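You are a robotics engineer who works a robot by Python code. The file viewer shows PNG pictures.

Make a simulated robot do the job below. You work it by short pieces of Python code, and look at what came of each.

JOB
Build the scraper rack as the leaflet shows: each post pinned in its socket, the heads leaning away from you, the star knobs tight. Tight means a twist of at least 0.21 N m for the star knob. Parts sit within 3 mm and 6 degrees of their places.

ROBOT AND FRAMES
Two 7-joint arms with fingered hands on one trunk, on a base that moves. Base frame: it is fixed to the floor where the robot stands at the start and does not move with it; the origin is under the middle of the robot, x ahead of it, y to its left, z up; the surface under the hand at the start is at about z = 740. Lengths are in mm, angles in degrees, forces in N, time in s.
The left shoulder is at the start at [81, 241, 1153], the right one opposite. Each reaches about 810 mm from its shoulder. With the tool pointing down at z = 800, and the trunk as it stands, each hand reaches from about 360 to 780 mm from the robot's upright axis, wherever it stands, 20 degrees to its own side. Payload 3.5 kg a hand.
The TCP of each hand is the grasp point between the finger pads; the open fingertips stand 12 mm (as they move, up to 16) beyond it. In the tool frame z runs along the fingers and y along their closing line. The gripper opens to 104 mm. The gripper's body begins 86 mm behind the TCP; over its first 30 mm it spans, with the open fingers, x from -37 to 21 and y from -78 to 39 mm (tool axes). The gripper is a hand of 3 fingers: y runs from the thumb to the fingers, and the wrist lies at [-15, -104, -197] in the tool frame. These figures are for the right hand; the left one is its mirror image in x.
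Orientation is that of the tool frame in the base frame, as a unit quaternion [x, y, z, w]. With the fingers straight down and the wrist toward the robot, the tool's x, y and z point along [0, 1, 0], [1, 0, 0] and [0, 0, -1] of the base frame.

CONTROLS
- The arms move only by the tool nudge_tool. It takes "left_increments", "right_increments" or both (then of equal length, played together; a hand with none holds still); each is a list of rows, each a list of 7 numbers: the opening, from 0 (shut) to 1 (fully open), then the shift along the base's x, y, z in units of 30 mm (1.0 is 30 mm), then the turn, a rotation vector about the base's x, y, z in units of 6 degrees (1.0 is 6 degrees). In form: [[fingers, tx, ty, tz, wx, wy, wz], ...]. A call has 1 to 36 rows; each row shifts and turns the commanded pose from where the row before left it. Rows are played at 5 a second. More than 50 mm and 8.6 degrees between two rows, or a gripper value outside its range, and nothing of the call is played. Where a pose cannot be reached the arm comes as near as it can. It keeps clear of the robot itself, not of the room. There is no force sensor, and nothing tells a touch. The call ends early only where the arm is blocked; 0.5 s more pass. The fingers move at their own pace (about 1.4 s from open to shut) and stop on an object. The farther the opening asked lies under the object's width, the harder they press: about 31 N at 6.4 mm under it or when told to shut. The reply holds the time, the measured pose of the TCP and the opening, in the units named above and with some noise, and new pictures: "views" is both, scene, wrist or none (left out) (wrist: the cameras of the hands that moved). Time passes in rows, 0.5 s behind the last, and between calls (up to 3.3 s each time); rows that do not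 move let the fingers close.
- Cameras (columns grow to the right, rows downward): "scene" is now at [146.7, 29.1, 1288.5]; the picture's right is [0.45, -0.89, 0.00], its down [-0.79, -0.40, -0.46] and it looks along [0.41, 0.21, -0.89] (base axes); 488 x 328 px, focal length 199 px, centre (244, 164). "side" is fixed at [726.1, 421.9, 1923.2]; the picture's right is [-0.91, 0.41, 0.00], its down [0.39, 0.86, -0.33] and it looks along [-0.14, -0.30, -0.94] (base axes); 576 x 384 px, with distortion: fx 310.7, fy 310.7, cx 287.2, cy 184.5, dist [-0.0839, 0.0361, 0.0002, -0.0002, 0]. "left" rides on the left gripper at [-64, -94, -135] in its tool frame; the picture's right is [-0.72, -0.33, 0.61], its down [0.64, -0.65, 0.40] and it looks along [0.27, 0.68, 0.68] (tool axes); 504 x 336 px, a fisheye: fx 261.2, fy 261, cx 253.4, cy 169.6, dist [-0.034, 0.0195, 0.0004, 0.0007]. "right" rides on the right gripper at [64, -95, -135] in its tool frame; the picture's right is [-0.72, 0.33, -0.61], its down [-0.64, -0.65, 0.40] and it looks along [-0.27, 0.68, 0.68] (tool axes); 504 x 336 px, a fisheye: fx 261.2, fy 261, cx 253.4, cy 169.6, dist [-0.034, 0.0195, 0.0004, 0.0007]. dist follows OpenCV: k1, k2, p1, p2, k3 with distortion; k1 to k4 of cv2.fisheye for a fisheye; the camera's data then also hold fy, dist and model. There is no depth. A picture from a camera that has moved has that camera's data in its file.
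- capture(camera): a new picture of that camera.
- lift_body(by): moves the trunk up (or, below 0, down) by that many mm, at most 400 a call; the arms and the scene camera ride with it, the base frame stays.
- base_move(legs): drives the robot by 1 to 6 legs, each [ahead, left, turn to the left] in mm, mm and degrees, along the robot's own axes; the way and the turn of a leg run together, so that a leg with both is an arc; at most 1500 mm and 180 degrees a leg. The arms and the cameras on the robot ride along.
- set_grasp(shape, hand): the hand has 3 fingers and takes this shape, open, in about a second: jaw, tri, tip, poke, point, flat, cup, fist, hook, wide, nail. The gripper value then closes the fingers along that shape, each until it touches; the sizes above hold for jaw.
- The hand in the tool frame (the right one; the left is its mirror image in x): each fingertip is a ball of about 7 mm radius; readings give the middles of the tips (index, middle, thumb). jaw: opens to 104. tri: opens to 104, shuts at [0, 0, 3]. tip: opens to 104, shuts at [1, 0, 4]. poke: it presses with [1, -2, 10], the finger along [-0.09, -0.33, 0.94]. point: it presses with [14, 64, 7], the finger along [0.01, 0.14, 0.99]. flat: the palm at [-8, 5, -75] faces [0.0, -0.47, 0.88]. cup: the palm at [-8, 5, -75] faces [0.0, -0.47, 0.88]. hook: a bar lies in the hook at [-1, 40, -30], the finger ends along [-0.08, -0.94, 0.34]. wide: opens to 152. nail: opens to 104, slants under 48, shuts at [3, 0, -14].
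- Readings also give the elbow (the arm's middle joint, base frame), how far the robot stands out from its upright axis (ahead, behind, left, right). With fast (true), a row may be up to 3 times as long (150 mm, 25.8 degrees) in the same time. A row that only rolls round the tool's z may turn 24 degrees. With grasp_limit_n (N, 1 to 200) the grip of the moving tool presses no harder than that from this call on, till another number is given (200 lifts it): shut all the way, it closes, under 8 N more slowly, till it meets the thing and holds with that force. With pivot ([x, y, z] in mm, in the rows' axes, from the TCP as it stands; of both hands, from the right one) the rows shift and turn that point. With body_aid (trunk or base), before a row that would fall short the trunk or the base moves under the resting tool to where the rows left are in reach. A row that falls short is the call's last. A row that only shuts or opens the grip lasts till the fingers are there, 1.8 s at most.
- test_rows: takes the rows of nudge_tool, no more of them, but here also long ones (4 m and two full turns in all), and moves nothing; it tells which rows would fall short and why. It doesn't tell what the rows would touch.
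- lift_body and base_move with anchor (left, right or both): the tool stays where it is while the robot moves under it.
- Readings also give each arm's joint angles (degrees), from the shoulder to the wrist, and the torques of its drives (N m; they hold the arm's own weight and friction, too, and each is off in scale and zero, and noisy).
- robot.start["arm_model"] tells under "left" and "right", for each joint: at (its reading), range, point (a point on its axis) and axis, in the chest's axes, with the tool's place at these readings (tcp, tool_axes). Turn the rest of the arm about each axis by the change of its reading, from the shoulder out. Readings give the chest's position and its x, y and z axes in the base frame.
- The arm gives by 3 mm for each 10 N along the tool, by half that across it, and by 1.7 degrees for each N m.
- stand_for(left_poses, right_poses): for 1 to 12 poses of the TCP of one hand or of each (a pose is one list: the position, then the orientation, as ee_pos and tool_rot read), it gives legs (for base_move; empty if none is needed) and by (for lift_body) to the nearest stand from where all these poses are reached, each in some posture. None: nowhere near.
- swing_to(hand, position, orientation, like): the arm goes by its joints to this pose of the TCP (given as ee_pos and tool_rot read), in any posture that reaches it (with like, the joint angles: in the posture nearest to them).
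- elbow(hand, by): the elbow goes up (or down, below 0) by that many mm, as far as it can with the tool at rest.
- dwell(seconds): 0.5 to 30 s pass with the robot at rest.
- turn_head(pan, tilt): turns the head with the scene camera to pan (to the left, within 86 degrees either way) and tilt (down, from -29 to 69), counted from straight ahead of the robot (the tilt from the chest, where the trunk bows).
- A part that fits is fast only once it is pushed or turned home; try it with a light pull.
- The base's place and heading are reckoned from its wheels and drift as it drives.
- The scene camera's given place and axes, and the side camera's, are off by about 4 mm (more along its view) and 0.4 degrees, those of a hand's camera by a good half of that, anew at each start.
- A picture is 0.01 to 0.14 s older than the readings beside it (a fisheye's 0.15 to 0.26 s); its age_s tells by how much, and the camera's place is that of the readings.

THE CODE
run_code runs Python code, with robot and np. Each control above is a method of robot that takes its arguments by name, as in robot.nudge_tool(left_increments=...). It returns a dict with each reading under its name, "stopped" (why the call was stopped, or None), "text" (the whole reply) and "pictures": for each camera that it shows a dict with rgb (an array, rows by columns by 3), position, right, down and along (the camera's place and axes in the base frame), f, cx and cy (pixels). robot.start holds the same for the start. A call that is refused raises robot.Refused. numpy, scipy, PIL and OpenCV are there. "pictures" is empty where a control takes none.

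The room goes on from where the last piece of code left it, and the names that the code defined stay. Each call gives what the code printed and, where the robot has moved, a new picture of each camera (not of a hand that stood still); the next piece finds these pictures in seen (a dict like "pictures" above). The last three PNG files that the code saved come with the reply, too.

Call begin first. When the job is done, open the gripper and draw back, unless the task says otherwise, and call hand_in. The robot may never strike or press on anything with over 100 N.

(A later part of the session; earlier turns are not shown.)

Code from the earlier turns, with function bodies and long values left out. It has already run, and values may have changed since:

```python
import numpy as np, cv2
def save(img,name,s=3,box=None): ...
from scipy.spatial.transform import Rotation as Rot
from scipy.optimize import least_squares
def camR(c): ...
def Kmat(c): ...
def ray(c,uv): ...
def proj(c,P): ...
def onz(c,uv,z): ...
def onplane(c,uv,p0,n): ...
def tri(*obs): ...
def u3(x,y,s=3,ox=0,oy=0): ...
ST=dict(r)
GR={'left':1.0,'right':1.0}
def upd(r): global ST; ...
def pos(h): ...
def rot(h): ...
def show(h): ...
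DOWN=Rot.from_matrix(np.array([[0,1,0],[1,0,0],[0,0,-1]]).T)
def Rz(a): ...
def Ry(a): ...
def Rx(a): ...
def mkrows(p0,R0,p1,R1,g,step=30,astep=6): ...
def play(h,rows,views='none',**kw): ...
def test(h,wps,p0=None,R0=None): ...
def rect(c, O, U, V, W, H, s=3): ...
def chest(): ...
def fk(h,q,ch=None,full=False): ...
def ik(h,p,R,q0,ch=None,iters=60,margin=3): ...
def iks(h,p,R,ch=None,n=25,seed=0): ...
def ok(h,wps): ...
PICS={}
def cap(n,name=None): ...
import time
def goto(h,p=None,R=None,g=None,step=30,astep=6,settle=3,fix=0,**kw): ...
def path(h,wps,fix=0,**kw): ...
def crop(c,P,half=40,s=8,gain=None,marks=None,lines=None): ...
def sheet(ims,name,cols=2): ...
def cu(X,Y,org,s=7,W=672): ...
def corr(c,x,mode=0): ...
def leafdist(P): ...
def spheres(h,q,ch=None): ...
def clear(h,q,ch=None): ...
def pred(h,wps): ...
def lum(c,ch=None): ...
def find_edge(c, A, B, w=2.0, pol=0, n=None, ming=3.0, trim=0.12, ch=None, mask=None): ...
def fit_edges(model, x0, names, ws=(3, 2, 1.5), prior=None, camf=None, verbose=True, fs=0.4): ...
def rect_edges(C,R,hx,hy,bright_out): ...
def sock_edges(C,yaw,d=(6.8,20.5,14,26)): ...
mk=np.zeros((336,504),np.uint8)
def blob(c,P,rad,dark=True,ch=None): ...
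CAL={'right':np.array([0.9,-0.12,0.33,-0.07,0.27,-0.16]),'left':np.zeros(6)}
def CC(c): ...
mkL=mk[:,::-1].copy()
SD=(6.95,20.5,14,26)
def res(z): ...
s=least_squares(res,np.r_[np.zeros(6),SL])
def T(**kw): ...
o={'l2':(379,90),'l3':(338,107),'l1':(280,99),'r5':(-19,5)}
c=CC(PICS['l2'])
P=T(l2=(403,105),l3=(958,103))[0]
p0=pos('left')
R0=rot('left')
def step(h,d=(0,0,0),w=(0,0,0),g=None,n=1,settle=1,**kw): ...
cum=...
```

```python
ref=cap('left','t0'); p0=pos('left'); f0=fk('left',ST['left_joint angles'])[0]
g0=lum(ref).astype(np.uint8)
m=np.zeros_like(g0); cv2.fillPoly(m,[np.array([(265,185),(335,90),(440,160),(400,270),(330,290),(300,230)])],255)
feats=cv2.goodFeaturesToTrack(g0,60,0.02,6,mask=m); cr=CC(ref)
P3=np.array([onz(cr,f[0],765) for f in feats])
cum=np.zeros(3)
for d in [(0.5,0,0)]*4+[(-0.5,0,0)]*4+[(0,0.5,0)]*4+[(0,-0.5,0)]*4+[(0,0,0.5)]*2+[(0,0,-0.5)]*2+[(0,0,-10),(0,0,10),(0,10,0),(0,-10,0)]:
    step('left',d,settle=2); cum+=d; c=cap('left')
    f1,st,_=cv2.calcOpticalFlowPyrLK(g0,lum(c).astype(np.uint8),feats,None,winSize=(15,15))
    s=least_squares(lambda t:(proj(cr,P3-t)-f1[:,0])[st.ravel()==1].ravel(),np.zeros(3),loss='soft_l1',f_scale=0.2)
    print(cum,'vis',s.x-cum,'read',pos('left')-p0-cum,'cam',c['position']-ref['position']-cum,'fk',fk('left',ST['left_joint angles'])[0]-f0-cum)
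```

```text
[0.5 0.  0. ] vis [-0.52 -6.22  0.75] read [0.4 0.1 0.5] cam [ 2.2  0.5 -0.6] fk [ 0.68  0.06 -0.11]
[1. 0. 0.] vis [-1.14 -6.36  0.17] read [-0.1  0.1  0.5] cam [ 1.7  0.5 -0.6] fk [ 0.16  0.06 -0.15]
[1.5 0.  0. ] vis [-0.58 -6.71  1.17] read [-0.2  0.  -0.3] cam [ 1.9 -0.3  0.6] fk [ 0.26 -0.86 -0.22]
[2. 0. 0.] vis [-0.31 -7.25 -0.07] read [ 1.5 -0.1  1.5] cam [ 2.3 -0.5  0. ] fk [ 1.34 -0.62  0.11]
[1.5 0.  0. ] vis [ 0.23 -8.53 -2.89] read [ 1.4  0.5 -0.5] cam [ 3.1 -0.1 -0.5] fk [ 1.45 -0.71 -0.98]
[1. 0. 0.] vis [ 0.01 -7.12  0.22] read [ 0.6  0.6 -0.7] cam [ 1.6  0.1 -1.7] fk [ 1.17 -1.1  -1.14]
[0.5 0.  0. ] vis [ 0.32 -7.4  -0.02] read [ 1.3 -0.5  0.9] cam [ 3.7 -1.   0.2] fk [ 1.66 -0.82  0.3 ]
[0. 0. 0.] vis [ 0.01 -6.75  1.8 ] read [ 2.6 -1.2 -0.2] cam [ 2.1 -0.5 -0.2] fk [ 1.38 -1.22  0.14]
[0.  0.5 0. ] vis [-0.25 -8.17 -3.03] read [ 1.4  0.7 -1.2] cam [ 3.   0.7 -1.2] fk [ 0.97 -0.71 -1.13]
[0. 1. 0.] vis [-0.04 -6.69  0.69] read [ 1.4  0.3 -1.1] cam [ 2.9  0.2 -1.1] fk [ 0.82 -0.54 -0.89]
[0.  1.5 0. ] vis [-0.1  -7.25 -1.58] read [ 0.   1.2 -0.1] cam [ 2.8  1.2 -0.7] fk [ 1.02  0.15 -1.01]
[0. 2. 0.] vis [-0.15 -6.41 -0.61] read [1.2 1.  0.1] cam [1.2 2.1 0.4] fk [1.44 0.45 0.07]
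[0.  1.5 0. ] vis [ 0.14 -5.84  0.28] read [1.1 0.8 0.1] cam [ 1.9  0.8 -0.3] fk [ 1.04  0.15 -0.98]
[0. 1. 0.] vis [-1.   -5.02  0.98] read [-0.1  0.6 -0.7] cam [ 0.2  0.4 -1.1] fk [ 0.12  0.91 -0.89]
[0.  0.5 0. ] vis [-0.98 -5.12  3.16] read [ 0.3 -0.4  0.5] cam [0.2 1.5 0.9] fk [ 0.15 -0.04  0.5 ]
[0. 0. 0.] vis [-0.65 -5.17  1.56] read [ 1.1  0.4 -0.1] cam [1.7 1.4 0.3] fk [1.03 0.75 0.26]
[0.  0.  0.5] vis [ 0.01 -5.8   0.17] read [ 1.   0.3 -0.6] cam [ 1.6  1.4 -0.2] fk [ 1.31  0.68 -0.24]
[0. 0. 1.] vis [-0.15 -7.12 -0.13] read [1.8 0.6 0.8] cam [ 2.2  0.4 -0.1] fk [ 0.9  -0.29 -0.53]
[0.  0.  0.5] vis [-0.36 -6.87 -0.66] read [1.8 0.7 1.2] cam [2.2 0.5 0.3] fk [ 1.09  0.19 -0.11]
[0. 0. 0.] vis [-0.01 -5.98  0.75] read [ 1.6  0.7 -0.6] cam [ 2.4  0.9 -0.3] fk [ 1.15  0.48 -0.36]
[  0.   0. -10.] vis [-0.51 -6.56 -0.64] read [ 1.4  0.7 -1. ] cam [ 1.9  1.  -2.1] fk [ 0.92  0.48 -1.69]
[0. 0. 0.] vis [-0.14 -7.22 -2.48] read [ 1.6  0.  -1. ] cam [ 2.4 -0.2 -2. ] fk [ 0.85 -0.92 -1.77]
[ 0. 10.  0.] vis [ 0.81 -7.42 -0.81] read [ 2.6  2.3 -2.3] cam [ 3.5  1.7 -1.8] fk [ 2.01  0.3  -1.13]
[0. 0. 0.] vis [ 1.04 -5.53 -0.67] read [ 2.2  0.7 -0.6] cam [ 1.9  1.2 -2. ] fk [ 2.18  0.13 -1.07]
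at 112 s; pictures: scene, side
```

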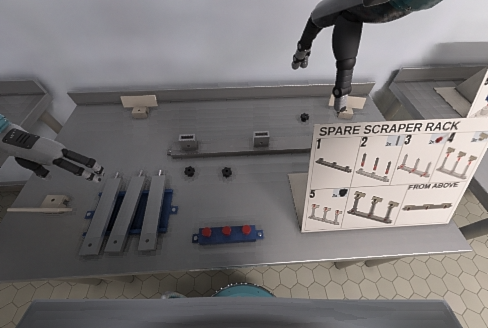

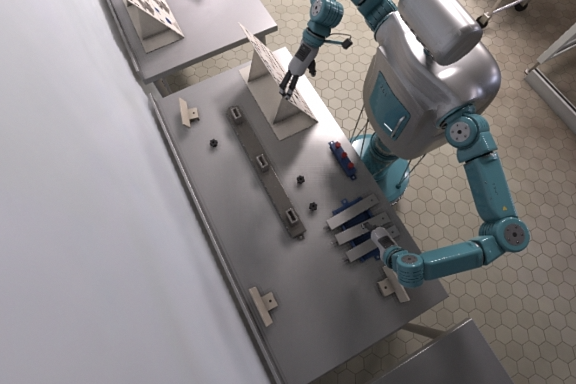

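```python
PL,PW,PTH=220.,39.6,12.
def post_top_edges(x,L=PL,W=PW):
    # x: centre of the stud end on the top face (x,y,z), yaw
    R=Rz(x[3]); C=np.array(x[:3])-R.apply([L/2,0,0])
    E=rect_edges(C,R,L/2,W/2,False)
    return E
POST={1:np.array([486.1,264.7,771.5,5.6]),2:np.array([483.4,327.1,771.5,0.]),3:np.array([476,400.8,771.5,3.5])}
for n in ['l2','l3','t0']: PICS[n]['mask']=mkL
def allposts(x): return sum([post_top_edges(np.r_[x[3*i:3*i+2],x[9],x[3*i+2]],x[10],x[11]) for i in range(3)],[])
x0=np.r_[[POST[i][j] for i in(1,2,3) for j in (0,1,3)],771.5,PL,PW]
for n in ['l2','l3','t0']:
    x,sd_=fit_edges(lambda x,n:allposts(x),x0,[n],ws=(3,2,1.5),prior=lambda x:np.r_[(x[9]-771.5)*10,(x-x0)*.02]); print(n,x)
sheet([crop(CC(PICS[k]),[370,330,770],half=130,s=3,lines=[e[:2] for e in allposts(x0)]) for k in ('l2','t0')],'a.png',2)
```

```text
{'l2': (201, 0.23)}
l2 [485.46 267.08   5.43 481.97 328.77   0.17 473.85 401.06   3.58 771.5  217.25  39.57]
{'l3': (166, 0.12)}
l3 [485.74 265.44   5.51 482.17 328.1    0.2  474.2  401.22   3.71 771.5  218.41  40.06]
{'t0': (119, 0.17)}
t0 [484.43 258.55   5.12 481.34 327.94  -0.16 473.41 398.25   3.38 771.5  218.3   40.  ]
crop origin 253 47 s 3
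crop origin 195 58 s 3
at 112 s; pictures: a.png
```

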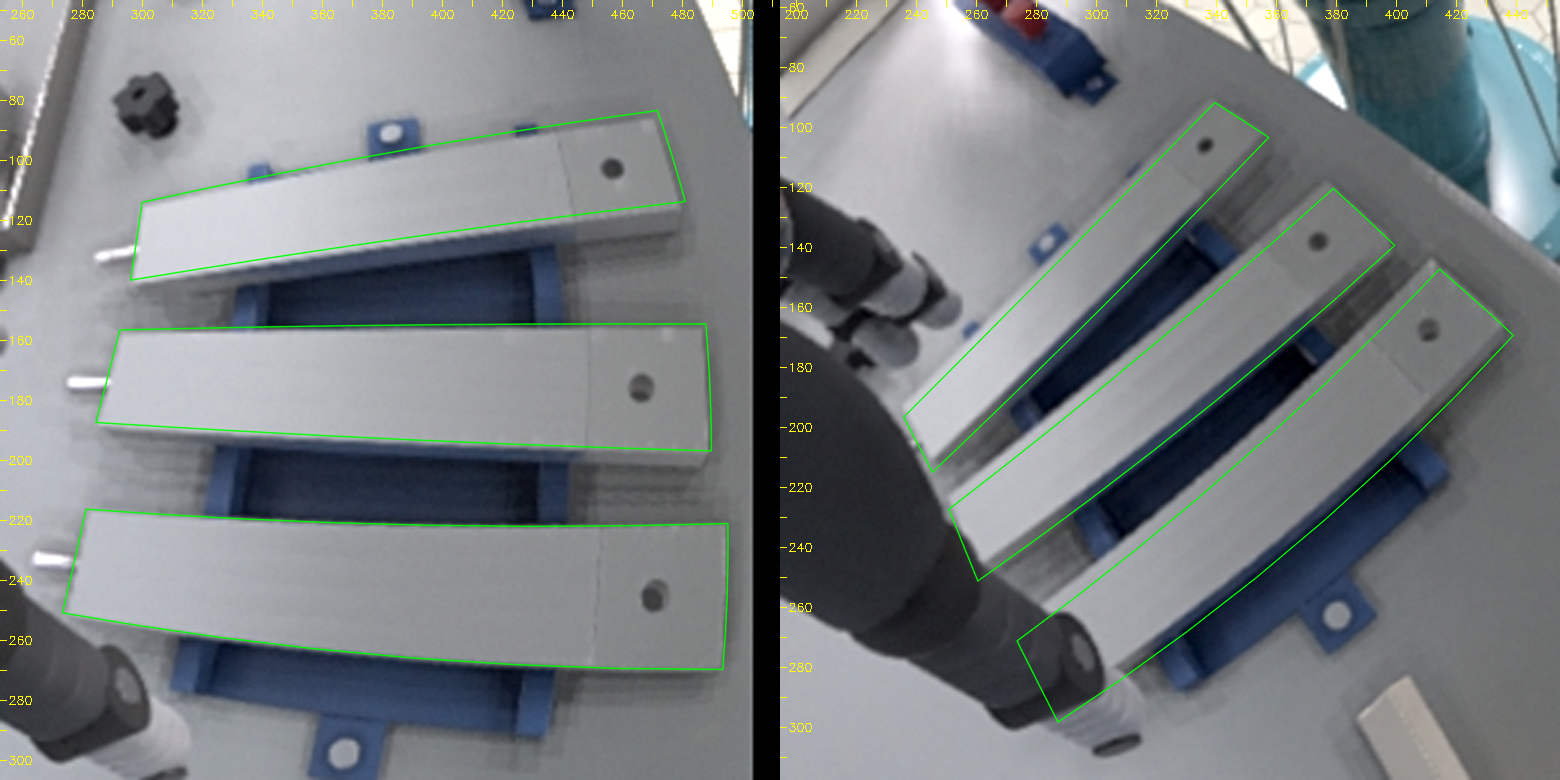

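```python
xp=np.array([485.6,266.0,5.5,482.1,328.3,0.2,474.0,401.1,3.65,771.5,218.3,40.0])
def vis(c,ref):
    PICS['tmp']=c; c['mask']=mkL
    def camf(t,n):
        d=dict(ref); d['rgb']=c['rgb']; d['lum']=lum(c); d['position']=ref['position']+t; return d
    t,_=fit_edges(lambda t,n:allposts(xp),vis.t,['tmp'],ws=(5,3,2,1.5),camf=camf,verbose=False); return t
upd(robot.dwell(seconds=1)); ref=CC(cap('left')); p0=pos('left'); vis.t=np.zeros(3); t0=vis(ref,ref); print(t0)
cum=np.zeros(3)
for d in [(0.5,0,0)]*3+[(-0.5,0,0)]*3+[(0,0.5,0)]*3+[(0,-0.5,0)]*3+[(0,0,-10),(0,0,10),(0,10,0),(0,-10,0)]:
    step('left',d,settle=1); cum+=d; vis.t=t0+cum; c=cap('left'); a=vis(c,ref)-t0-cum; ra=pos('left')-p0-cum; ta=ST['time_s']
    upd(robot.dwell(seconds=0.5)); c=cap('left')
    print(cum,'vis',a,vis(c,ref)-t0-cum,'read',ra,pos('left')-p0-cum,c['age_s'],ta)
```

```text
[-0.66 -0.8  -1.01]
[0.5 0.  0. ] vis [-0.5   0.    0.03] [-0.47 -1.04  0.97] read [-0.5 -1.4  0.4] [-0.4 -1.3  0.4] 0.244 113.6
[1. 0. 0.] vis [0.07 0.36 1.23] [-0.37 -0.28  1.23] read [-0.5  1.1  0.8] [-0.6  1.1  0.7] 0.239 114.8
[1.5 0.  0. ] vis [-0.94 -0.28  0.81] [-0.99 -0.18  0.11] read [-1.5  1.7 -0.4] [-1.5  1.6 -0.4] 0.236 115.8
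[1. 0. 0.] vis [-0.51 -0.33  0.07] [-0.43 -0.24  1.3 ] read [ 0.  -0.3  0.9] [ 0.  -0.2  1. ] 0.232 116.8
[0.5 0.  0. ] vis [ 0.05 -0.19  1.26] [ 0.02 -0.25  1.13] read [ 0.5 -0.1  0.9] [ 0.5 -0.2  0.9] 0.229 117.8
[0. 0. 0.] vis [ 0.4  -0.36  1.09] [-0.66 -0.47  0.89] read [-1.  -0.5  1.5] [-0.9 -0.3  1.5] 0.225 118.8
[0.  0.5 0. ] vis [-0.49 -0.85  0.98] [-0.51 -0.85  1.03] read [-0.9 -0.7  1.5] [-0.9 -0.8  1.5] 0.222 119.8
[0. 1. 0.] vis [-0.48 -1.36  1.02] [-0.51 -1.36  1.  ] read [-0.9 -1.3  1.5] [-0.9 -1.3  1.5] 0.252 120.8
[0.  1.5 0. ] vis [-0.47 -1.85  1.02] [-0.57 -1.92  1.94] read [-1.2 -2.1  2.1] [-1.2 -2.1  2.2] 0.248 121.8
[0. 1. 0.] vis [-0.62 -1.39  1.91] [-0.59 -1.42  1.88] read [-1.2 -1.6  2.1] [-1.2 -1.6  2.1] 0.245 122.8
[0.  0.5 0. ] vis [-0.58 -0.94  1.86] [-0.63 -0.97  1.81] read [-1.2 -1.1  2.1] [-1.2 -1.1  2.1] 0.241 123.8
[0. 0. 0.] vis [-0.42 -0.63  1.66] [-0.69 -1.59  0.69] read [ 0.5 -0.4  0.6] [ 0.5 -0.5  0.6] 0.238 124.8
[  0.   0. -10.] vis [-0.83 -1.48  1.2 ] [-0.68 -2.45  1.24] read [-1.4 -2.1  1. ] [-1.5 -2.2  0.9] 0.233 126.0
[0. 0. 0.] vis [-1.83 -1.56  0.27] [-1.42 -1.54  0.63] read [-0.7 -1.4  0.2] [-0.6 -1.3  0.3] 0.229 127.2
[ 0. 10.  0.] vis [-1.02 -5.8   1.78] [-1.44 -0.97  1.66] read [-1.1 -1.5  1.3] [-0.9 -1.7  1.1] 0.225 128.3
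[0. 0. 0.] vis [-1.13  4.67  1.75] [-0.04 -0.79  1.99] read [-0.9 -1.   2.3] [-1.  -0.9  2.3] 0.238 129.4
at 130 s; pictures: scene, side
```

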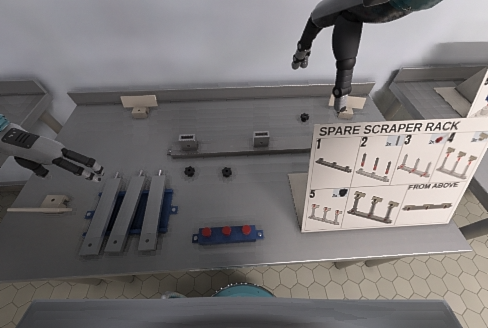

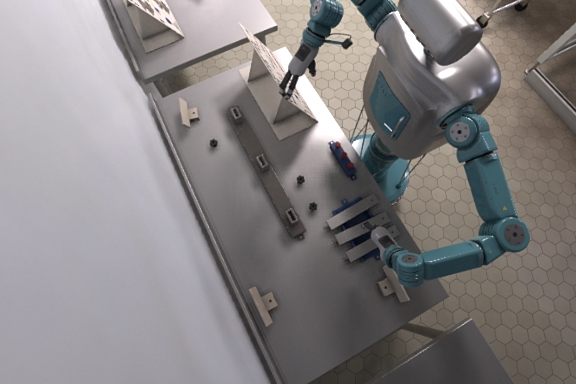

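```python
np.set_printoptions(precision=1)
CMD={h:[pos(h),rot(h)] for h in('left','right')}
def sync(h): CMD[h]=[pos(h),rot(h)]
def play(h,rows,views='none',**kw):
    r=None
    for i in range(0,len(rows),36):
        ch=rows[i:i+36]
        r=upd(robot.nudge_tool(**{h+'_increments':ch},views=views,**kw))
        p,R=CMD[h]
        for w in ch: p=p+np.array(w[1:4])*30; R=Rot.from_rotvec(np.array(w[4:7])*6,degrees=True)*R
        CMD[h]=[p,R]; GR[h]=ch[-1][0]
        if r.get('stopped') or 'short' in r['text'] or 'blocked' in r['text']:
            print('NOTE',[l for l in r['text'].split('\n') if 'short' in l or 'blocked' in l or 'stop' in l]); sync(h); r['bad']=True; break
    return r
def wait(t=0.8): return upd(robot.dwell(seconds=t))
def err(h): return pos(h)-CMD[h][0],(rot(h)*CMD[h][1].inv()).as_rotvec(degrees=True)
def learn(h,k=0.4):
    e,w=err(h)
    if np.linalg.norm(e)>5: k=1
    CMD[h]=[CMD[h][0]+k*e,Rot.from_rotvec(k*w,degrees=True)*CMD[h][1]]
def path(h,wps,g=None,step=30,astep=6,free=True,check=True,settle=0.8,**kw):
    if g is None: g=GR[h]
    p0,R0=CMD[h]; wps=[(np.array(p,float),R) for p,R in wps]
    if check and not ok(h,wps): raise RuntimeError('unreachable')
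    rows=[]
    for p,R in wps:
        rows+=mkrows(p0,R0,p,R,g,step,astep); p0=p; R0=R
    r=play(h,rows,**kw)
    if r.get('bad'): raise RuntimeError('move stopped')
    if settle: wait(settle)
    e,w=err(h)
    if np.linalg.norm(e)>3 or np.linalg.norm(w)>1: print('  path err',e,w)
    if free and settle: learn(h)
    return r
def go(h,p=None,R=None,**kw): return path(h,[(CMD[h][0] if p is None else p,CMD[h][1] if R is None else R)],**kw)
def rel(h,d,**kw): return go(h,CMD[h][0]+np.array(d,float),**kw)
def grip(h,g,**kw):
    r=play(h,[[g,0,0,0,0,0,0]],**kw); wait(0.5); print(h,'width',ST[h+'_gripper_width'],'tips',ST[h+'_fingertips']); return r
TILT=15
YAW=3.35
RL=Rz(-90)*DOWN
def post_pick(i,up=0):
    x=xp[3*(i-1):3*i]; Rp=Rz(x[2]); C=np.array([x[0],x[1],765.5+up])-Rp.apply([100,0,0]); return C,Rp*Ry(TILT)*RL
RINS=Rz(YAW)*Ry(TILT-90)*RL
C,R=post_pick(3)
for name,tail in [('L',[([604,185,970],RINS),([604,185,885],RINS)]),('M',[([618,-65,970],RINS),([618,-65,885],RINS)]),('handover',[([560,60,950],RINS)])]:
    wps=[(C+[0,0,60],R),(C,R),(C+[30,0,120],R),([520,300,960],RINS)]+tail
    print(name,test('left',wps).split('\n')[0],pred('left',wps))
grip('left',0.4); grip('left',0.54)
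```

```text
L every row is in reach ({'leaf': 285, 'table': 49, 'err': 0}, array([  67.4,   56.5,  -88.9,  107.4,  138. ,   20.8, -149.1]))
M every row is in reach ({'leaf': 67, 'table': 49, 'err': 22}, array([  72.8,   14.6,  -94.5,   89.4,  159.4,   42.9, -167.6]))
handover every row is in reach ({'leaf': 156, 'table': 49, 'err': 6}, array([  77.9,   42.4,  -96.1,  122.1,  161. ,   47.2, -169. ]))
left width 40.2 tips [[-6.0, 28.2, 3.8], [11.2, 28.0, 4.0], [-0.2, -28.6, 3.9]]
left width 55.0 tips [[-5.2, 34.9, 3.9], [11.1, 35.6, 4.4], [-0.4, -35.7, 2.9]]
at 133 s; pictures: scene, left, side
```

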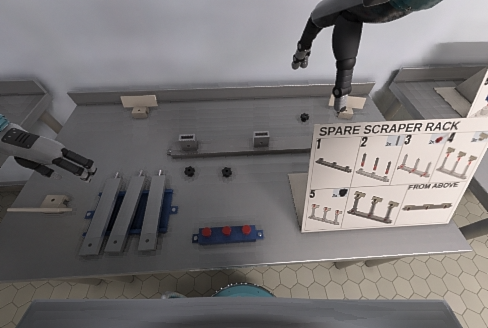

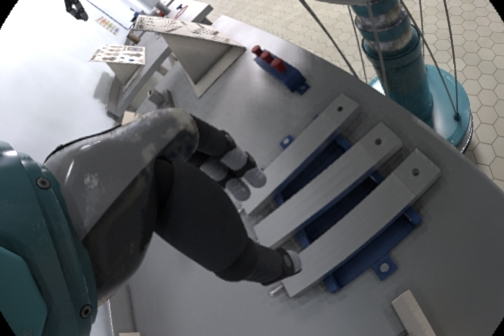

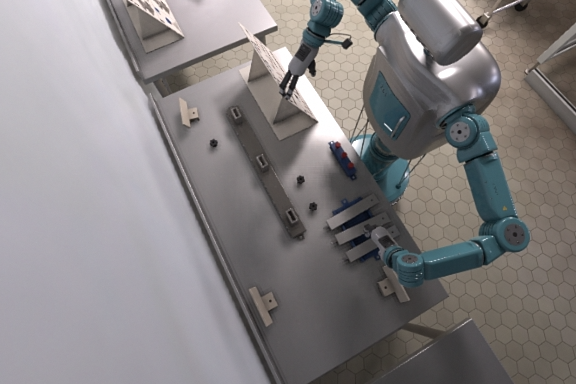

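```python
_cap=cap
def cap(n,name=None):
    c=_cap(n,name); 
    if n in('left','right'):
        c['tips']=np.array(ST[n+'_fingertips']); c['cmd']=tuple(CMD[n])
    c['T']={h:(pos(h),rot(h)) for h in('left','right')}
    return c
def tipsW(h): return pos(h)+rot(h).apply(np.array(ST[h+'_fingertips']))
upd(robot.turn_head(pan=50,tilt=45))
c=cap('left'); s_=cap('scene'); sd2=cap('side')
sheet([crop(CC(c),pos('left'),half=84,s=4,marks=tipsW('left')),crop(s_,pos('left'),half=56,s=6,marks=tipsW('left'))],'a.png')
```

```text
crop origin 182 136 s 4
crop origin 181 105 s 6
at 135 s; pictures: scene, side, a.png
```

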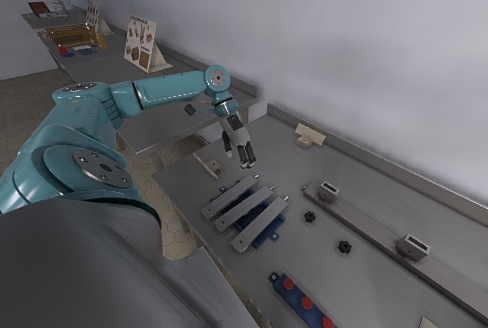

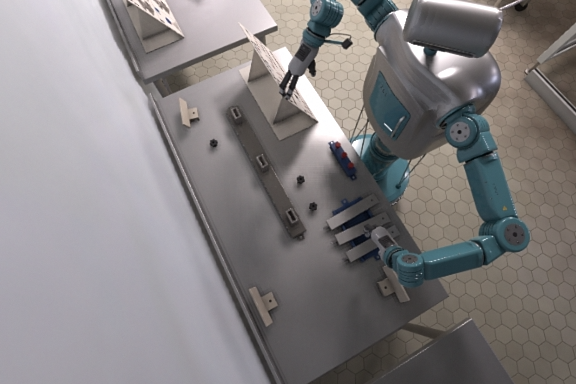

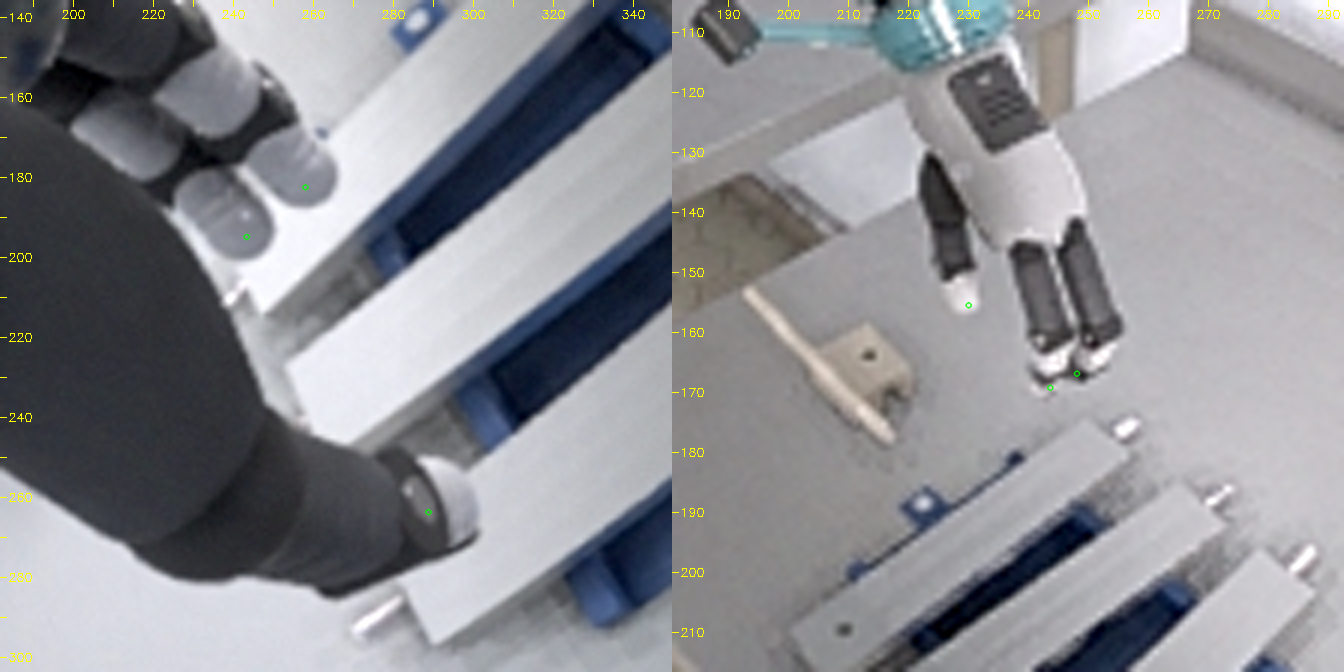

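```python
grip('left',1.0)
plan=[('m1',[420,380,880],Rz(-60)*DOWN),('m2',[430,400,880],Rz(-25)*DOWN),('m3',[520,330,900],Rz(-45)*DOWN),('m4',[580,260,880],Rz(-45)*DOWN),('m5',[590,230,890],Rz(-85)*DOWN),('m6',[620,240,870],DOWN),('m7',[550,240,860],Ry(-20)*DOWN),('m8',[600,290,900],Rz(30)*DOWN),('m9',[560,230,930],Rz(-30)*DOWN),('m10',[570,150,900],RINS),('m11',[600,200,880],RINS),('m12',[560,40,930],Rz(-20)*Ry(-50)*RL)]
for nm,p,R in plan:
    w,q=pred('left',[(p,R)])
    if w['leaf']<40 or w['table']<40: print(nm,w); continue
    try:
        path('left',[(p,R)],settle=1.0); c=cap('left',nm); c['mask']=mkL
    except RuntimeError as e: print(nm,e)
show('left')
sheet([PICS[k[0]]['rgb'] for k in plan if k[0] in PICS],'a.png',3)
```

```text
left width 96.6 tips [[-5.6, 54.6, 4.2], [10.9, 59.4, 3.5], [0.1, -59.2, 1.2]]
  path err [ 0.3  1.2 -3.1] [ 0.   0.  -0.2]
  path err [-1.  -0.6  3.3] [ 0.3 -0.  -0.2]
left pos [561.2  40.2 929.7] w 96.6 x [0.603, -0.224, 0.766] y [-0.344, -0.939, -0.004] z [0.72, -0.261, -0.643] 
   q [114.9, 35.2, -126.2, 105.9, 74.6, -1.9, -42.1] tq [12.78, -0.91, 5.47, -1.81, 0.06, 0.81, 0.0] elb [338.6, 393.9, 1203.1] t 176.5
at 177 s; pictures: scene, left, side, a.png
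```

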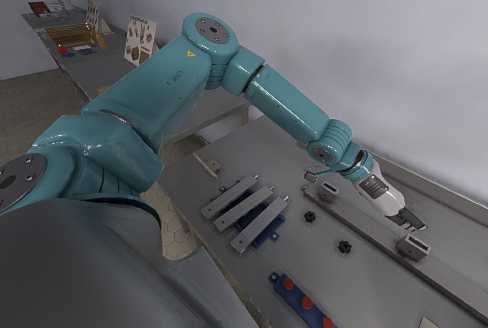

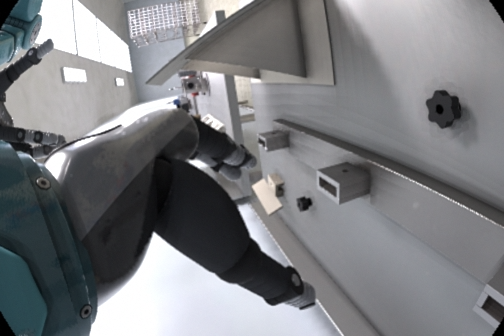

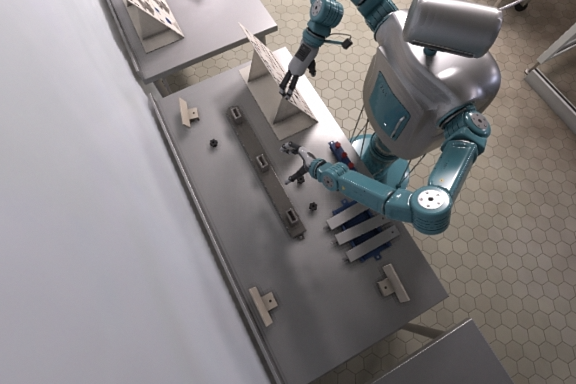

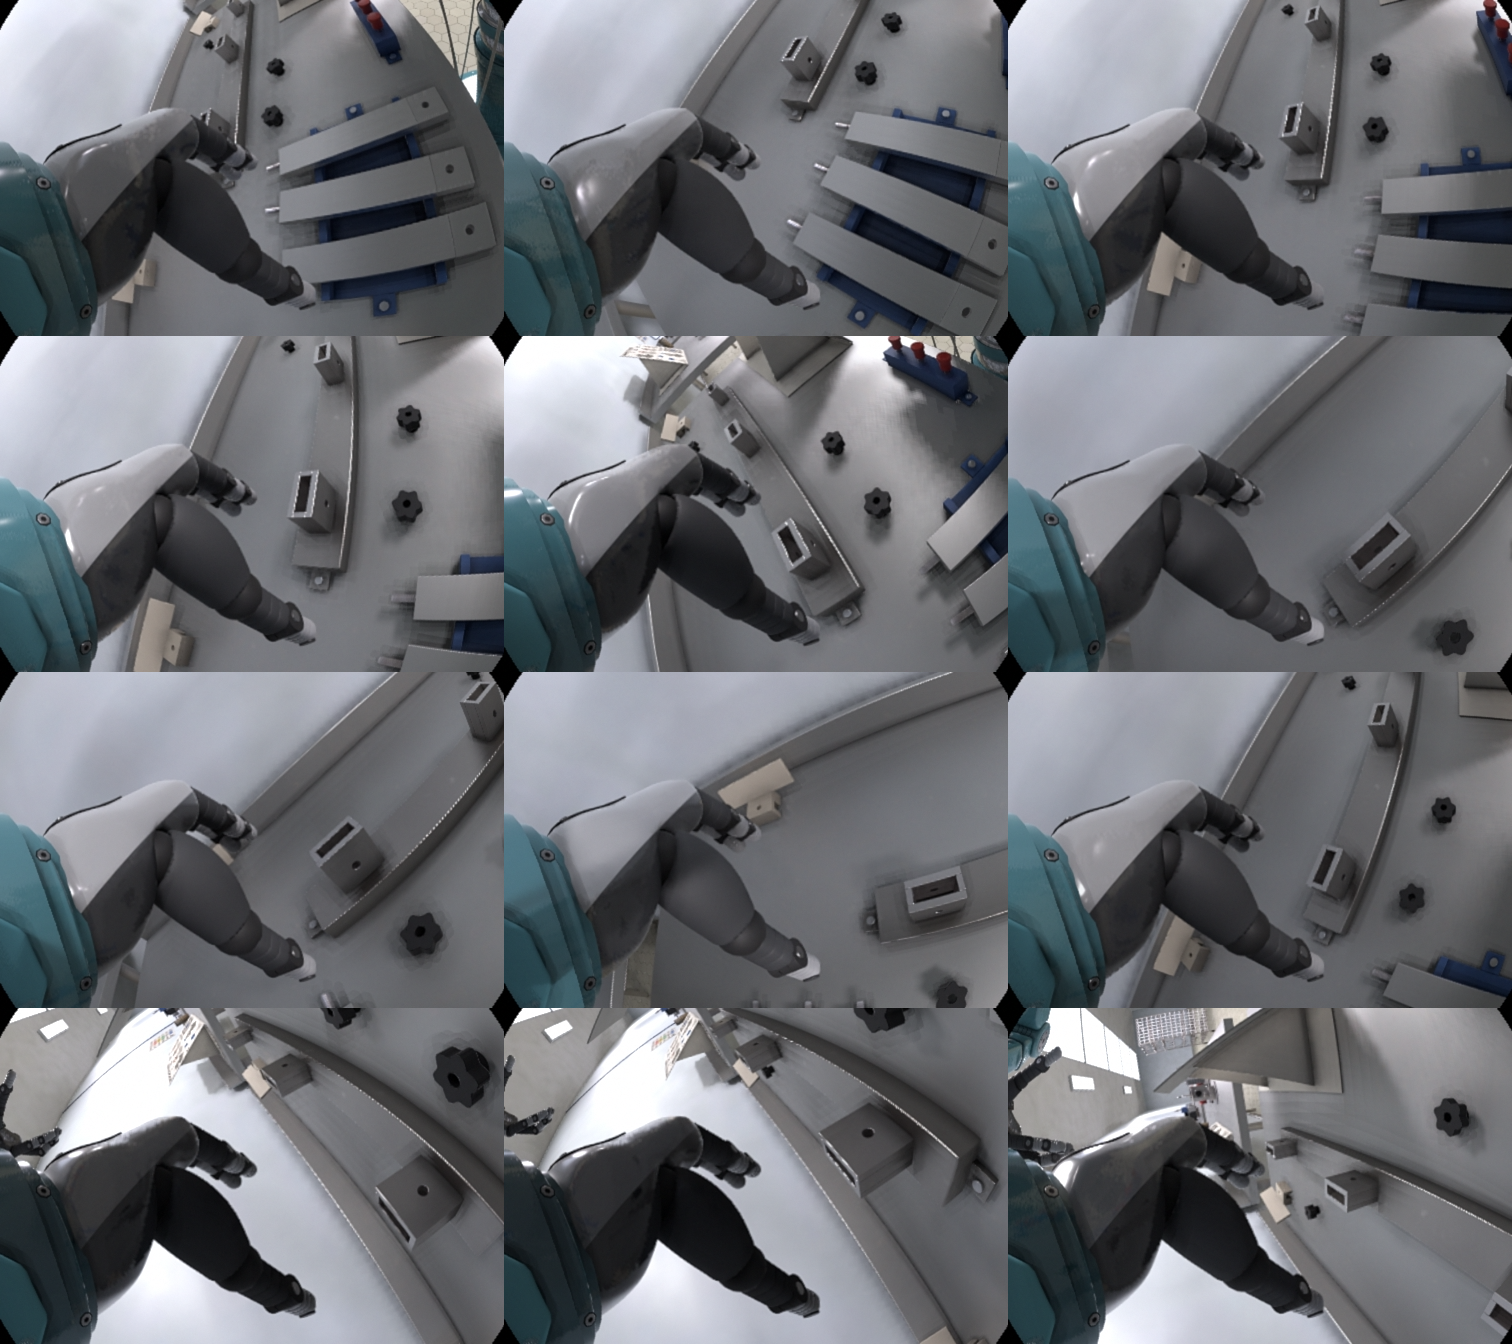

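```python
np.set_printoptions(precision=2)
def rz(a): a=np.radians(a); return np.array([[np.cos(a),-np.sin(a),0],[np.sin(a),np.cos(a),0],[0,0,1]])
def rectE(C,ex,ey,hx,hy,s):
    return [(C-ex*hx-ey*hy,C-ex*hx+ey*hy,-ex*s),(C+ex*hx-ey*hy,C+ex*hx+ey*hy,ex*s),(C-ex*hx-ey*hy,C+ex*hx-ey*hy,-ey*s),(C-ex*hx+ey*hy,C+ex*hx+ey*hy,ey*s)]
def circE(C,e1,e2,r,s,n=12,rng=(0,360)):
    out=[]
    for a in np.radians(np.linspace(rng[0],rng[1],n,endpoint=False)):
        u=np.cos(a)*e1+np.sin(a)*e2; t=-np.sin(a)*e1+np.cos(a)*e2
        out.append((C+r*u-t*0.01,C+r*u+t*0.01,u*s))
    return out
_fe=find_edge
def find_edge(c,A,B,w=2.0,pol=0,n=None,ming=3.0,trim=0.12,ch=None,mask=None):
    A=np.array(A,float);B=np.array(B,float)
    if np.linalg.norm(A-B)<0.05:
        M=(A+B)/2; t=(B-A)/np.linalg.norm(B-A); k=3.2/max(1e-3,np.linalg.norm(np.diff(proj(c,[M,M+t]),axis=0)))
        o=_fe(c,M-t*k,M+t*k,min(w,2.5),pol,1,ming,0.5,ch,mask)
        return o
    return _fe(c,A,B,w,pol,n,ming,trim,ch,mask)
EZ=np.array([0,0,1.])
def sockE(C,yaw,d=SD,hole=None,outer=True):
    M=rz(yaw); ex,ey=M[:,0],M[:,1]; C=np.array(C,float)
    E=rectE(C,ex,ey,d[0],d[1],1)
    if outer: E+=rectE(C,ex,ey,d[2],d[3],-1)
    if hole is not None: E+=circE(C-ex*d[2]-EZ*hole[0],ey,EZ,hole[1],1)
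    return E
def postsE(x):
    E=[]
    for i in range(3):
        M=rz(x[3*i+2]); E+=rectE(np.array([x[3*i],x[3*i+1],x[9]])-M[:,0]*x[10]/2,M[:,0],M[:,1],x[10]/2,x[11]/2,-1)
    return E
def perturb(c,t):
    d=dict(c); Rm=Rot.from_rotvec(np.radians(t[3:6])).as_matrix()
    d['position']=c['tp']+t[:3]+Rm@(c['position']-c['tp']); d['right'],d['down'],d['along']=camR(c)@Rm.T
    return d
names=['m%d'%i for i in range(1,13)]
use={'m1':'P','m2':'LP','m3':'LMP','m4':'LMh','m5':'LM','m6':'L','m7':'LMh','m8':'L','m9':'LM','m10':'Lh','m11':'Lh','m12':'M'}
x0=np.r_[CAL['left'],603.8,184.5,817.5,3.35,250,6.95,20.5,14,26,28,3.5,xp,np.zeros(6*len(names))]
def model(x,n):
    E=[]; ey=rz(x[9])[:,1]
    if 'L' in use[n]: E+=sockE(x[6:9],x[9],x[11:15],x[15:17] if 'h' in use[n] else None)
    if 'M' in use[n]: E+=sockE(x[6:9]-ey*x[10],x[9],x[11:15])
    if 'P' in use[n]: E+=postsE(x[17:29])
    return E
def camf(x,n): i=names.index(n); return perturb(corr(PICS[n],x[:6],1),x[29+6*i:35+6*i])
def prior(x):
    t=x[29:].reshape(-1,6); return np.r_[x[:3]/2.5,x[3:6]/0.4,(t[:,:3]/0.6).ravel(),(t[:,3:]/0.06).ravel(),(x[6:29]-x0[6:29])*.01]*0.8
t=time.time()
xb,sd_=fit_edges(model,x0,names,ws=(3,2,1.5),prior=prior,camf=camf)
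print(time.time()-t); print(xb[:6],sd_[:6]*2); print(xb[6:17],sd_[6:17]*2); print(xb[17:29]); print(xb[29:].reshape(-1,6))
```

```text
{'m1': (185, 0.2), 'm2': (219, 0.26), 'm3': (201, 0.26), 'm4': (144, 0.31), 'm5': (128, 0.24), 'm6': (114, 0.25), 'm7': (165, 0.19), 'm8': (113, 0.2), 'm9': (136, 0.18), 'm10': (95, 0.53), 'm11': (111, 0.53), 'm12': (58, 0.17)}
46.250009298324585
[-2.31  1.17 -1.91  0.14 -0.19  0.28] [0.84 0.69 0.85 0.12 0.13 0.1 ]
[603.49 184.01 815.48   3.56 246.18   6.72  20.41  14.19  26.06  27.07   4.15] [0.5  0.49 0.73 0.15 1.13 0.07 0.14 0.09 0.14 0.27 0.15]
[484.78 265.99   5.51 481.8  328.48   0.09 474.05 401.18   3.41 769.03 218.83  40.09]
[[ 0.82 -0.12  1.19 -0.02 -0.01  0.01]
 [-0.01  0.13 -0.   -0.02 -0.01 -0.02]
 [-0.75 -0.21 -0.21  0.02  0.01  0.  ]
 [-0.42 -0.07 -0.24  0.01  0.01  0.01]
 [ 0.02  0.05 -0.04  0.    0.    0.01]
 [ 0.71  0.48  0.1   0.   -0.    0.  ]
 [-0.61 -0.04  0.28 -0.01  0.   -0.  ]
 [-0.1  -0.03 -0.93  0.01  0.   -0.  ]
 [ 0.16 -0.06  0.16  0.01 -0.   -0.04]
 [-0.02 -0.05 -0.39 -0.01 -0.    0.  ]
 [ 0.01  0.36 -0.1  -0.    0.01  0.  ]
 [ 0.23 -0.12  0.81 -0.   -0.01  0.  ]]
at 177 s; pictures: none, as the robot has not moved
```

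```python
np.set_printoptions(precision=1)
CAL['left']=xb[:6].copy(); xp=xb[17:29].copy()
path('left',[([520,250,950],Ry(-30)*RL),([420,400,900],RL)])
upd(robot.turn_head(pan=0,tilt=50))
plan=[('n1',[560,60,930],DOWN),('n2',[600,130,880],DOWN),('n3',[596,120,890],Rz(45)*DOWN),('n4',[560,110,870],Ry(-20)*DOWN),('n5',[570,30,930],Rz(-50)*DOWN),('n6',[620,-110,930],Rz(10)*DOWN),('n7',[640,-130,930],Rz(50)*DOWN),('n8',[650,-200,990],Rz(0)*DOWN),('n9',[660,-350,980],Rz(0)*DOWN),('n10',[680,-370,970],Rz(35)*DOWN),('n11',[670,-380,970],Rz(-30)*DOWN)]
for nm,p,R in plan:
    w,q=pred('right',[(p,R)]); print(nm,w)
    if w['leaf']<40 or w['table']<40: continue
    try:
        path('right',[(p,R)],settle=1.0); c=cap('right',nm); c['mask']=mk; print('   ',clear('right',ST['right_joint angles']))
    except RuntimeError as e: print(nm,e)
show('right')
sheet([PICS[k[0]]['rgb'] for k in plan if k[0] in PICS],'a.png',3)
```

```text
n1 {'leaf': 120, 'table': 216, 'err': 0}
  path err [-2.4  0.3 -2.2] [-0.4  0.1  0.3]
    {'leaf': 146, 'table': 215}
n2 {'leaf': 130, 'table': 166, 'err': 0}
    {'leaf': 116, 'table': 166}
n3 {'leaf': 75, 'table': 168, 'err': 0}
    {'leaf': 59, 'table': 175}
n4 {'leaf': 58, 'table': 153, 'err': 0}
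    {'leaf': 63, 'table': 152}
n5 {'leaf': 65, 'table': 172, 'err': 0}
    {'leaf': 102, 'table': 216}
n6 {'leaf': 71, 'table': 216, 'err': 0}
    {'leaf': 71, 'table': 216}
n7 {'leaf': 40, 'table': 216, 'err': 40}
TEST: right hand would fall short: row 1 (row 1: joint 7 at its end (1 is at the shoulder); short by 8.0 mm and 10.0 degrees; another posture of the arm reaches the last pose; with body_aid the robot looks for a place from which the rows are in reach)
n7 unreachable
n8 {'leaf': 94, 'table': 246, 'err': 0}
    {'leaf': 118, 'table': 276}
n9 {'leaf': 112, 'table': 266, 'err': 0}
    {'leaf': 111, 'table': 265}
n10 {'leaf': 60, 'table': 259, 'err': 75}
TEST: right hand would fall short: row 1 (row 1: joint 7 at its end (1 is at the shoulder); short by 19.0 mm and 23.0 degrees; another posture of the arm reaches the last pose; with body_aid the robot looks for a place from which the rows are in reach)
n10 unreachable
n11 {'leaf': 108, 'table': 256, 'err': 0}
    {'leaf': 107, 'table': 255}
right pos [ 670.2 -379.4  968.1] w 103.8 x [0.5, 0.866, 0.004] y [0.866, -0.5, -0.002] z [-0.0, 0.004, -1.0] 
   q [101.7, 46.4, -90.5, 72.6, -120.6, 71.3, -118.7] tq [17.05, 0.03, 7.87, -0.08, -0.39, -0.44, -0.03] elb [311.2, -439.4, 1161.4] t 213.5
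at 214 s; pictures: scene, right, left, side, a.png
```

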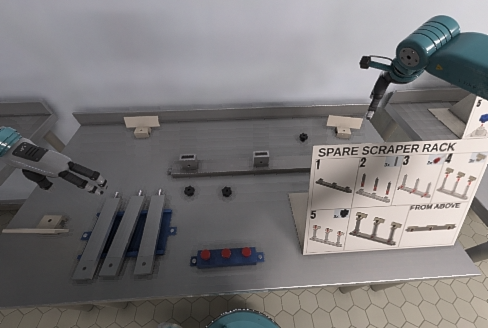

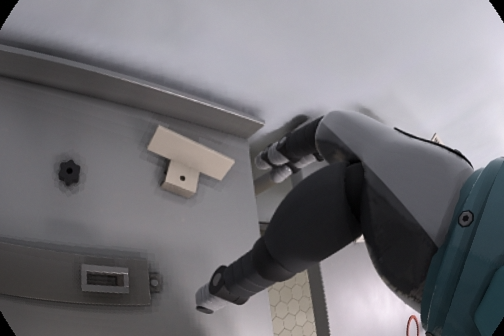

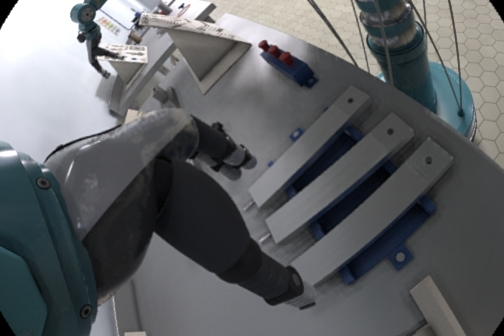

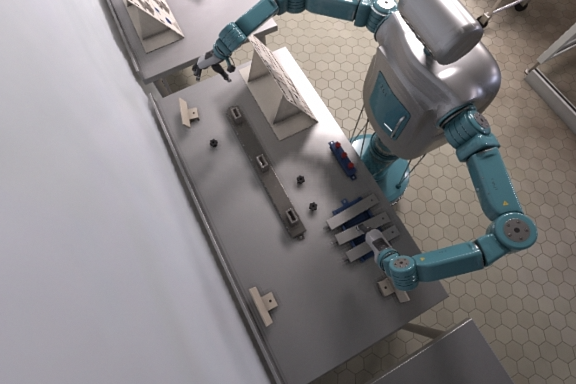

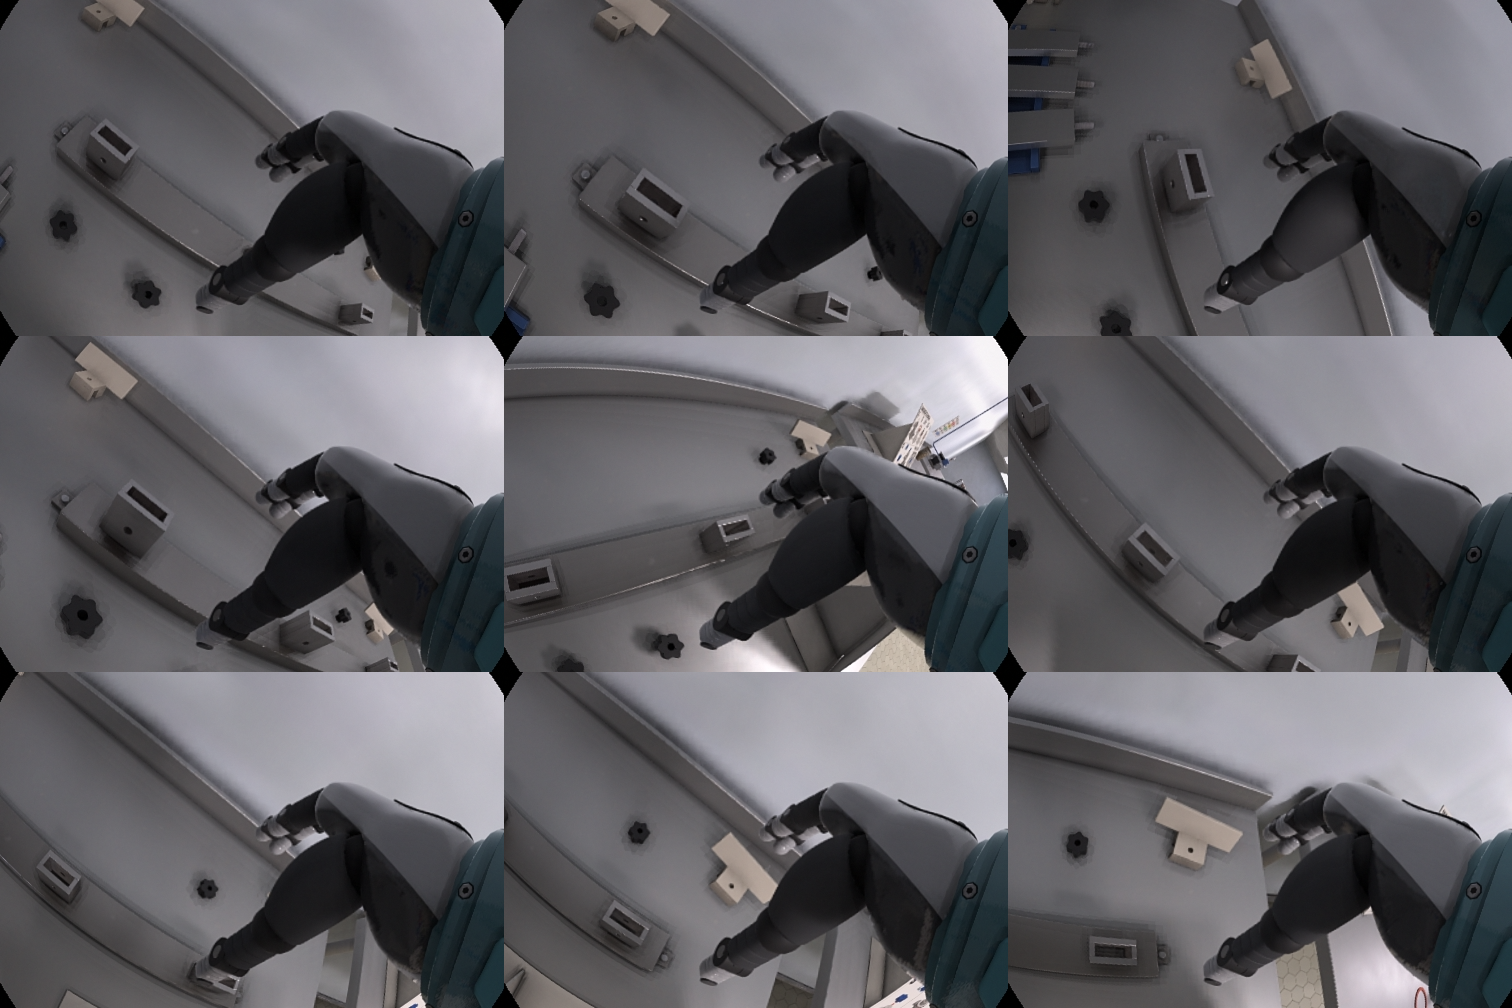

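```python
np.set_printoptions(precision=2)
use={'n1':'LR','n2':'LM','n3':'L','n4':'LMh','n5':'LM','n6':'LM','n8':'M','n9':'R','n11':'R'}; names=list(use)
x0=np.r_[CAL['right'],603.5,184.3,816,3.45,246.2,6.8,20.45,14.1,26,27.3,4,np.zeros(6*len(names))]
def model(x,n):
    E=[]; ey=rz(x[9])[:,1]
    for k,s_ in enumerate('LMR'):
        if s_ in use[n]: E+=sockE(x[6:9]-ey*x[10]*k,x[9],x[11:15],x[15:17] if 'h' in use[n] and k==0 else None)
    return E
def camf(x,n): i=names.index(n); return perturb(corr(PICS[n],x[:6],1),x[17+6*i:23+6*i])
def prior(x):
    t=x[17:].reshape(-1,6); return np.r_[x[:3]/2.5,x[3:6]/0.4,(t[:,:3]/0.6).ravel(),(t[:,3:]/0.06).ravel(),(x[6:17]-x0[6:17])*.01]*0.8
xr,sd_=fit_edges(model,x0,names,ws=(4,3,2,1.5),prior=prior,camf=camf)
print(xr[:6],sd_[:6]*2); print(xr[6:17],sd_[6:17]*2);  print(xr[17:].reshape(-1,6)[:,:3])
sheet([crop(camf(xr,n),xr[6:9]-rz(xr[9])[:,1]*xr[10]*k-[0,0,10],half=42,s=6,lines=[e[:2] for e in model(xr,n)]) for n,k in(('n4',0),('n6',1),('n9',2),('n11',2))],'a.png')
```

```text
{'n1': (118, 0.18), 'n2': (169, 0.18), 'n3': (97, 0.16), 'n4': (164, 0.21), 'n5': (163, 0.15), 'n6': (150, 0.12), 'n8': (84, 0.11), 'n9': (90, 0.12), 'n11': (95, 0.24)}
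[ 0.46 -0.    0.33  0.02  0.12 -0.04] [1.56 1.22 1.37 0.19 0.15 0.12]
[603.46 184.22 816.46   3.41 245.98   6.9   20.43  13.99  25.99  27.44   4.18] [0.81 0.75 1.99 0.15 0.36 0.06 0.1  0.06 0.08 0.46 0.27]
[[ 0.72  0.25 -0.21]
 [-1.27  0.28  0.41]
 [ 0.37  0.03  0.12]
 [-0.05  0.06  0.56]
 [-0.01 -0.14 -0.15]
 [ 0.11 -0.71 -0.19]
 [-2.49 -0.65 -0.11]
 [-0.43  0.12 -0.01]
 [ 0.69  0.08 -0.04]]
crop origin 100 132 s 6
crop origin 102 173 s 6
crop origin 79 209 s 6
crop origin 62 237 s 6
at 214 s; pictures: a.png
```

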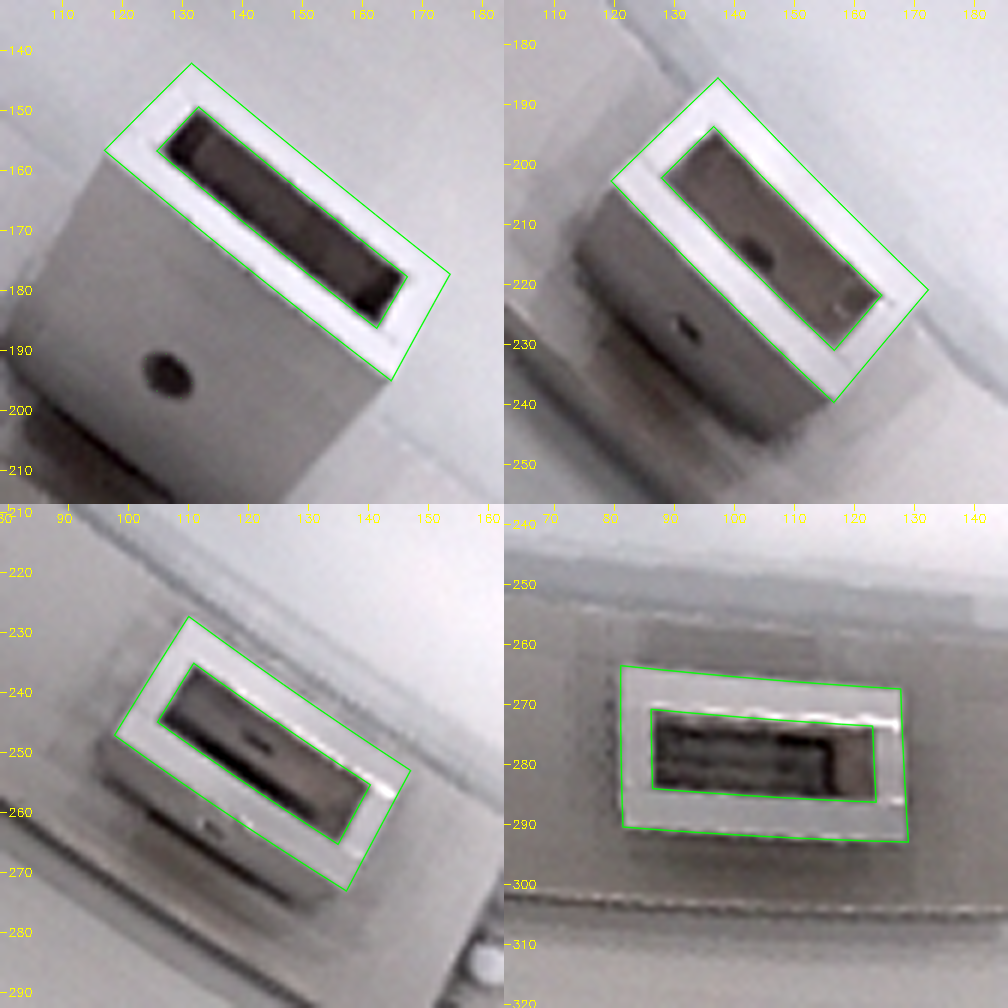

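```python
np.set_printoptions(precision=1)
CAL['right']=xr[:6].copy()
YAW=3.45; EX,EY=rz(YAW)[:,0],rz(YAW)[:,1]
SOCK={k:np.array([603.5,184.1,816.0])-EY*246.0*i for i,k in enumerate('LMR')}; print(SOCK)
SD=(6.9,20.45,14.05,26.0); HOLE=(27.3,4.15)
RINS=Rz(YAW)*Ry(TILT-90)*RL
path('right',[([620,-300,1100],DOWN),([560,-120,1130],DOWN)])
def post_pick(i):
    x=xp[3*(i-1):3*i]; Rp=Rz(x[2]); C=np.array([x[0],x[1],763.])-Rp.apply([104,0,0]); R=Rp*Ry(TILT)*RL
    return C-R.apply([2.5,0,4]),R
C,R=post_pick(3)
grip('left',0.5)
path('left',[(C+[0,0,70],R),(C+[0,1.5,22],R)])
show('left'); print(tipsW('left'),C)
c=cap('left','a1'); c['mask']=mkL
def grasp_marks(h): return tipsW(h)
sheet([crop(CC(c),pos('left'),half=110,s=5,marks=np.vstack([tipsW('left'),tipsW('left')-[0,0,22]]),lines=[e[:2] for e in postsE(xp)])],'a.png',1)
```

```text
{'L': array([603.5, 184.1, 816. ]), 'M': array([618.3, -61.5, 816. ]), 'R': array([ 633.1, -307. ,  816. ])}
left width 51.6 tips [[-6.0, 33.5, 3.6], [10.9, 32.1, 3.7], [0.3, -33.8, 3.6]]
left pos [366.6 396.7 788.4] w 51.6 x [0.963, 0.058, -0.262] y [0.061, -0.998, 0.002] z [-0.261, -0.018, -0.965] 
   q [99.9, 72.3, -125.0, 84.4, -42.2, 66.5, 87.1] tq [8.34, -0.09, 4.55, -0.95, 0.55, 0.48, -0.05] elb [198.4, 522.3, 1131.7] t 223.6
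[[361.9 362.8 786.6]
 [378.1 365.2 782. ]
 [363.9 430.4 784.8]] [368.9 394.9 767.5]
crop origin 155 108 s 5
at 224 s; pictures: scene, right, left, side, a.png
```

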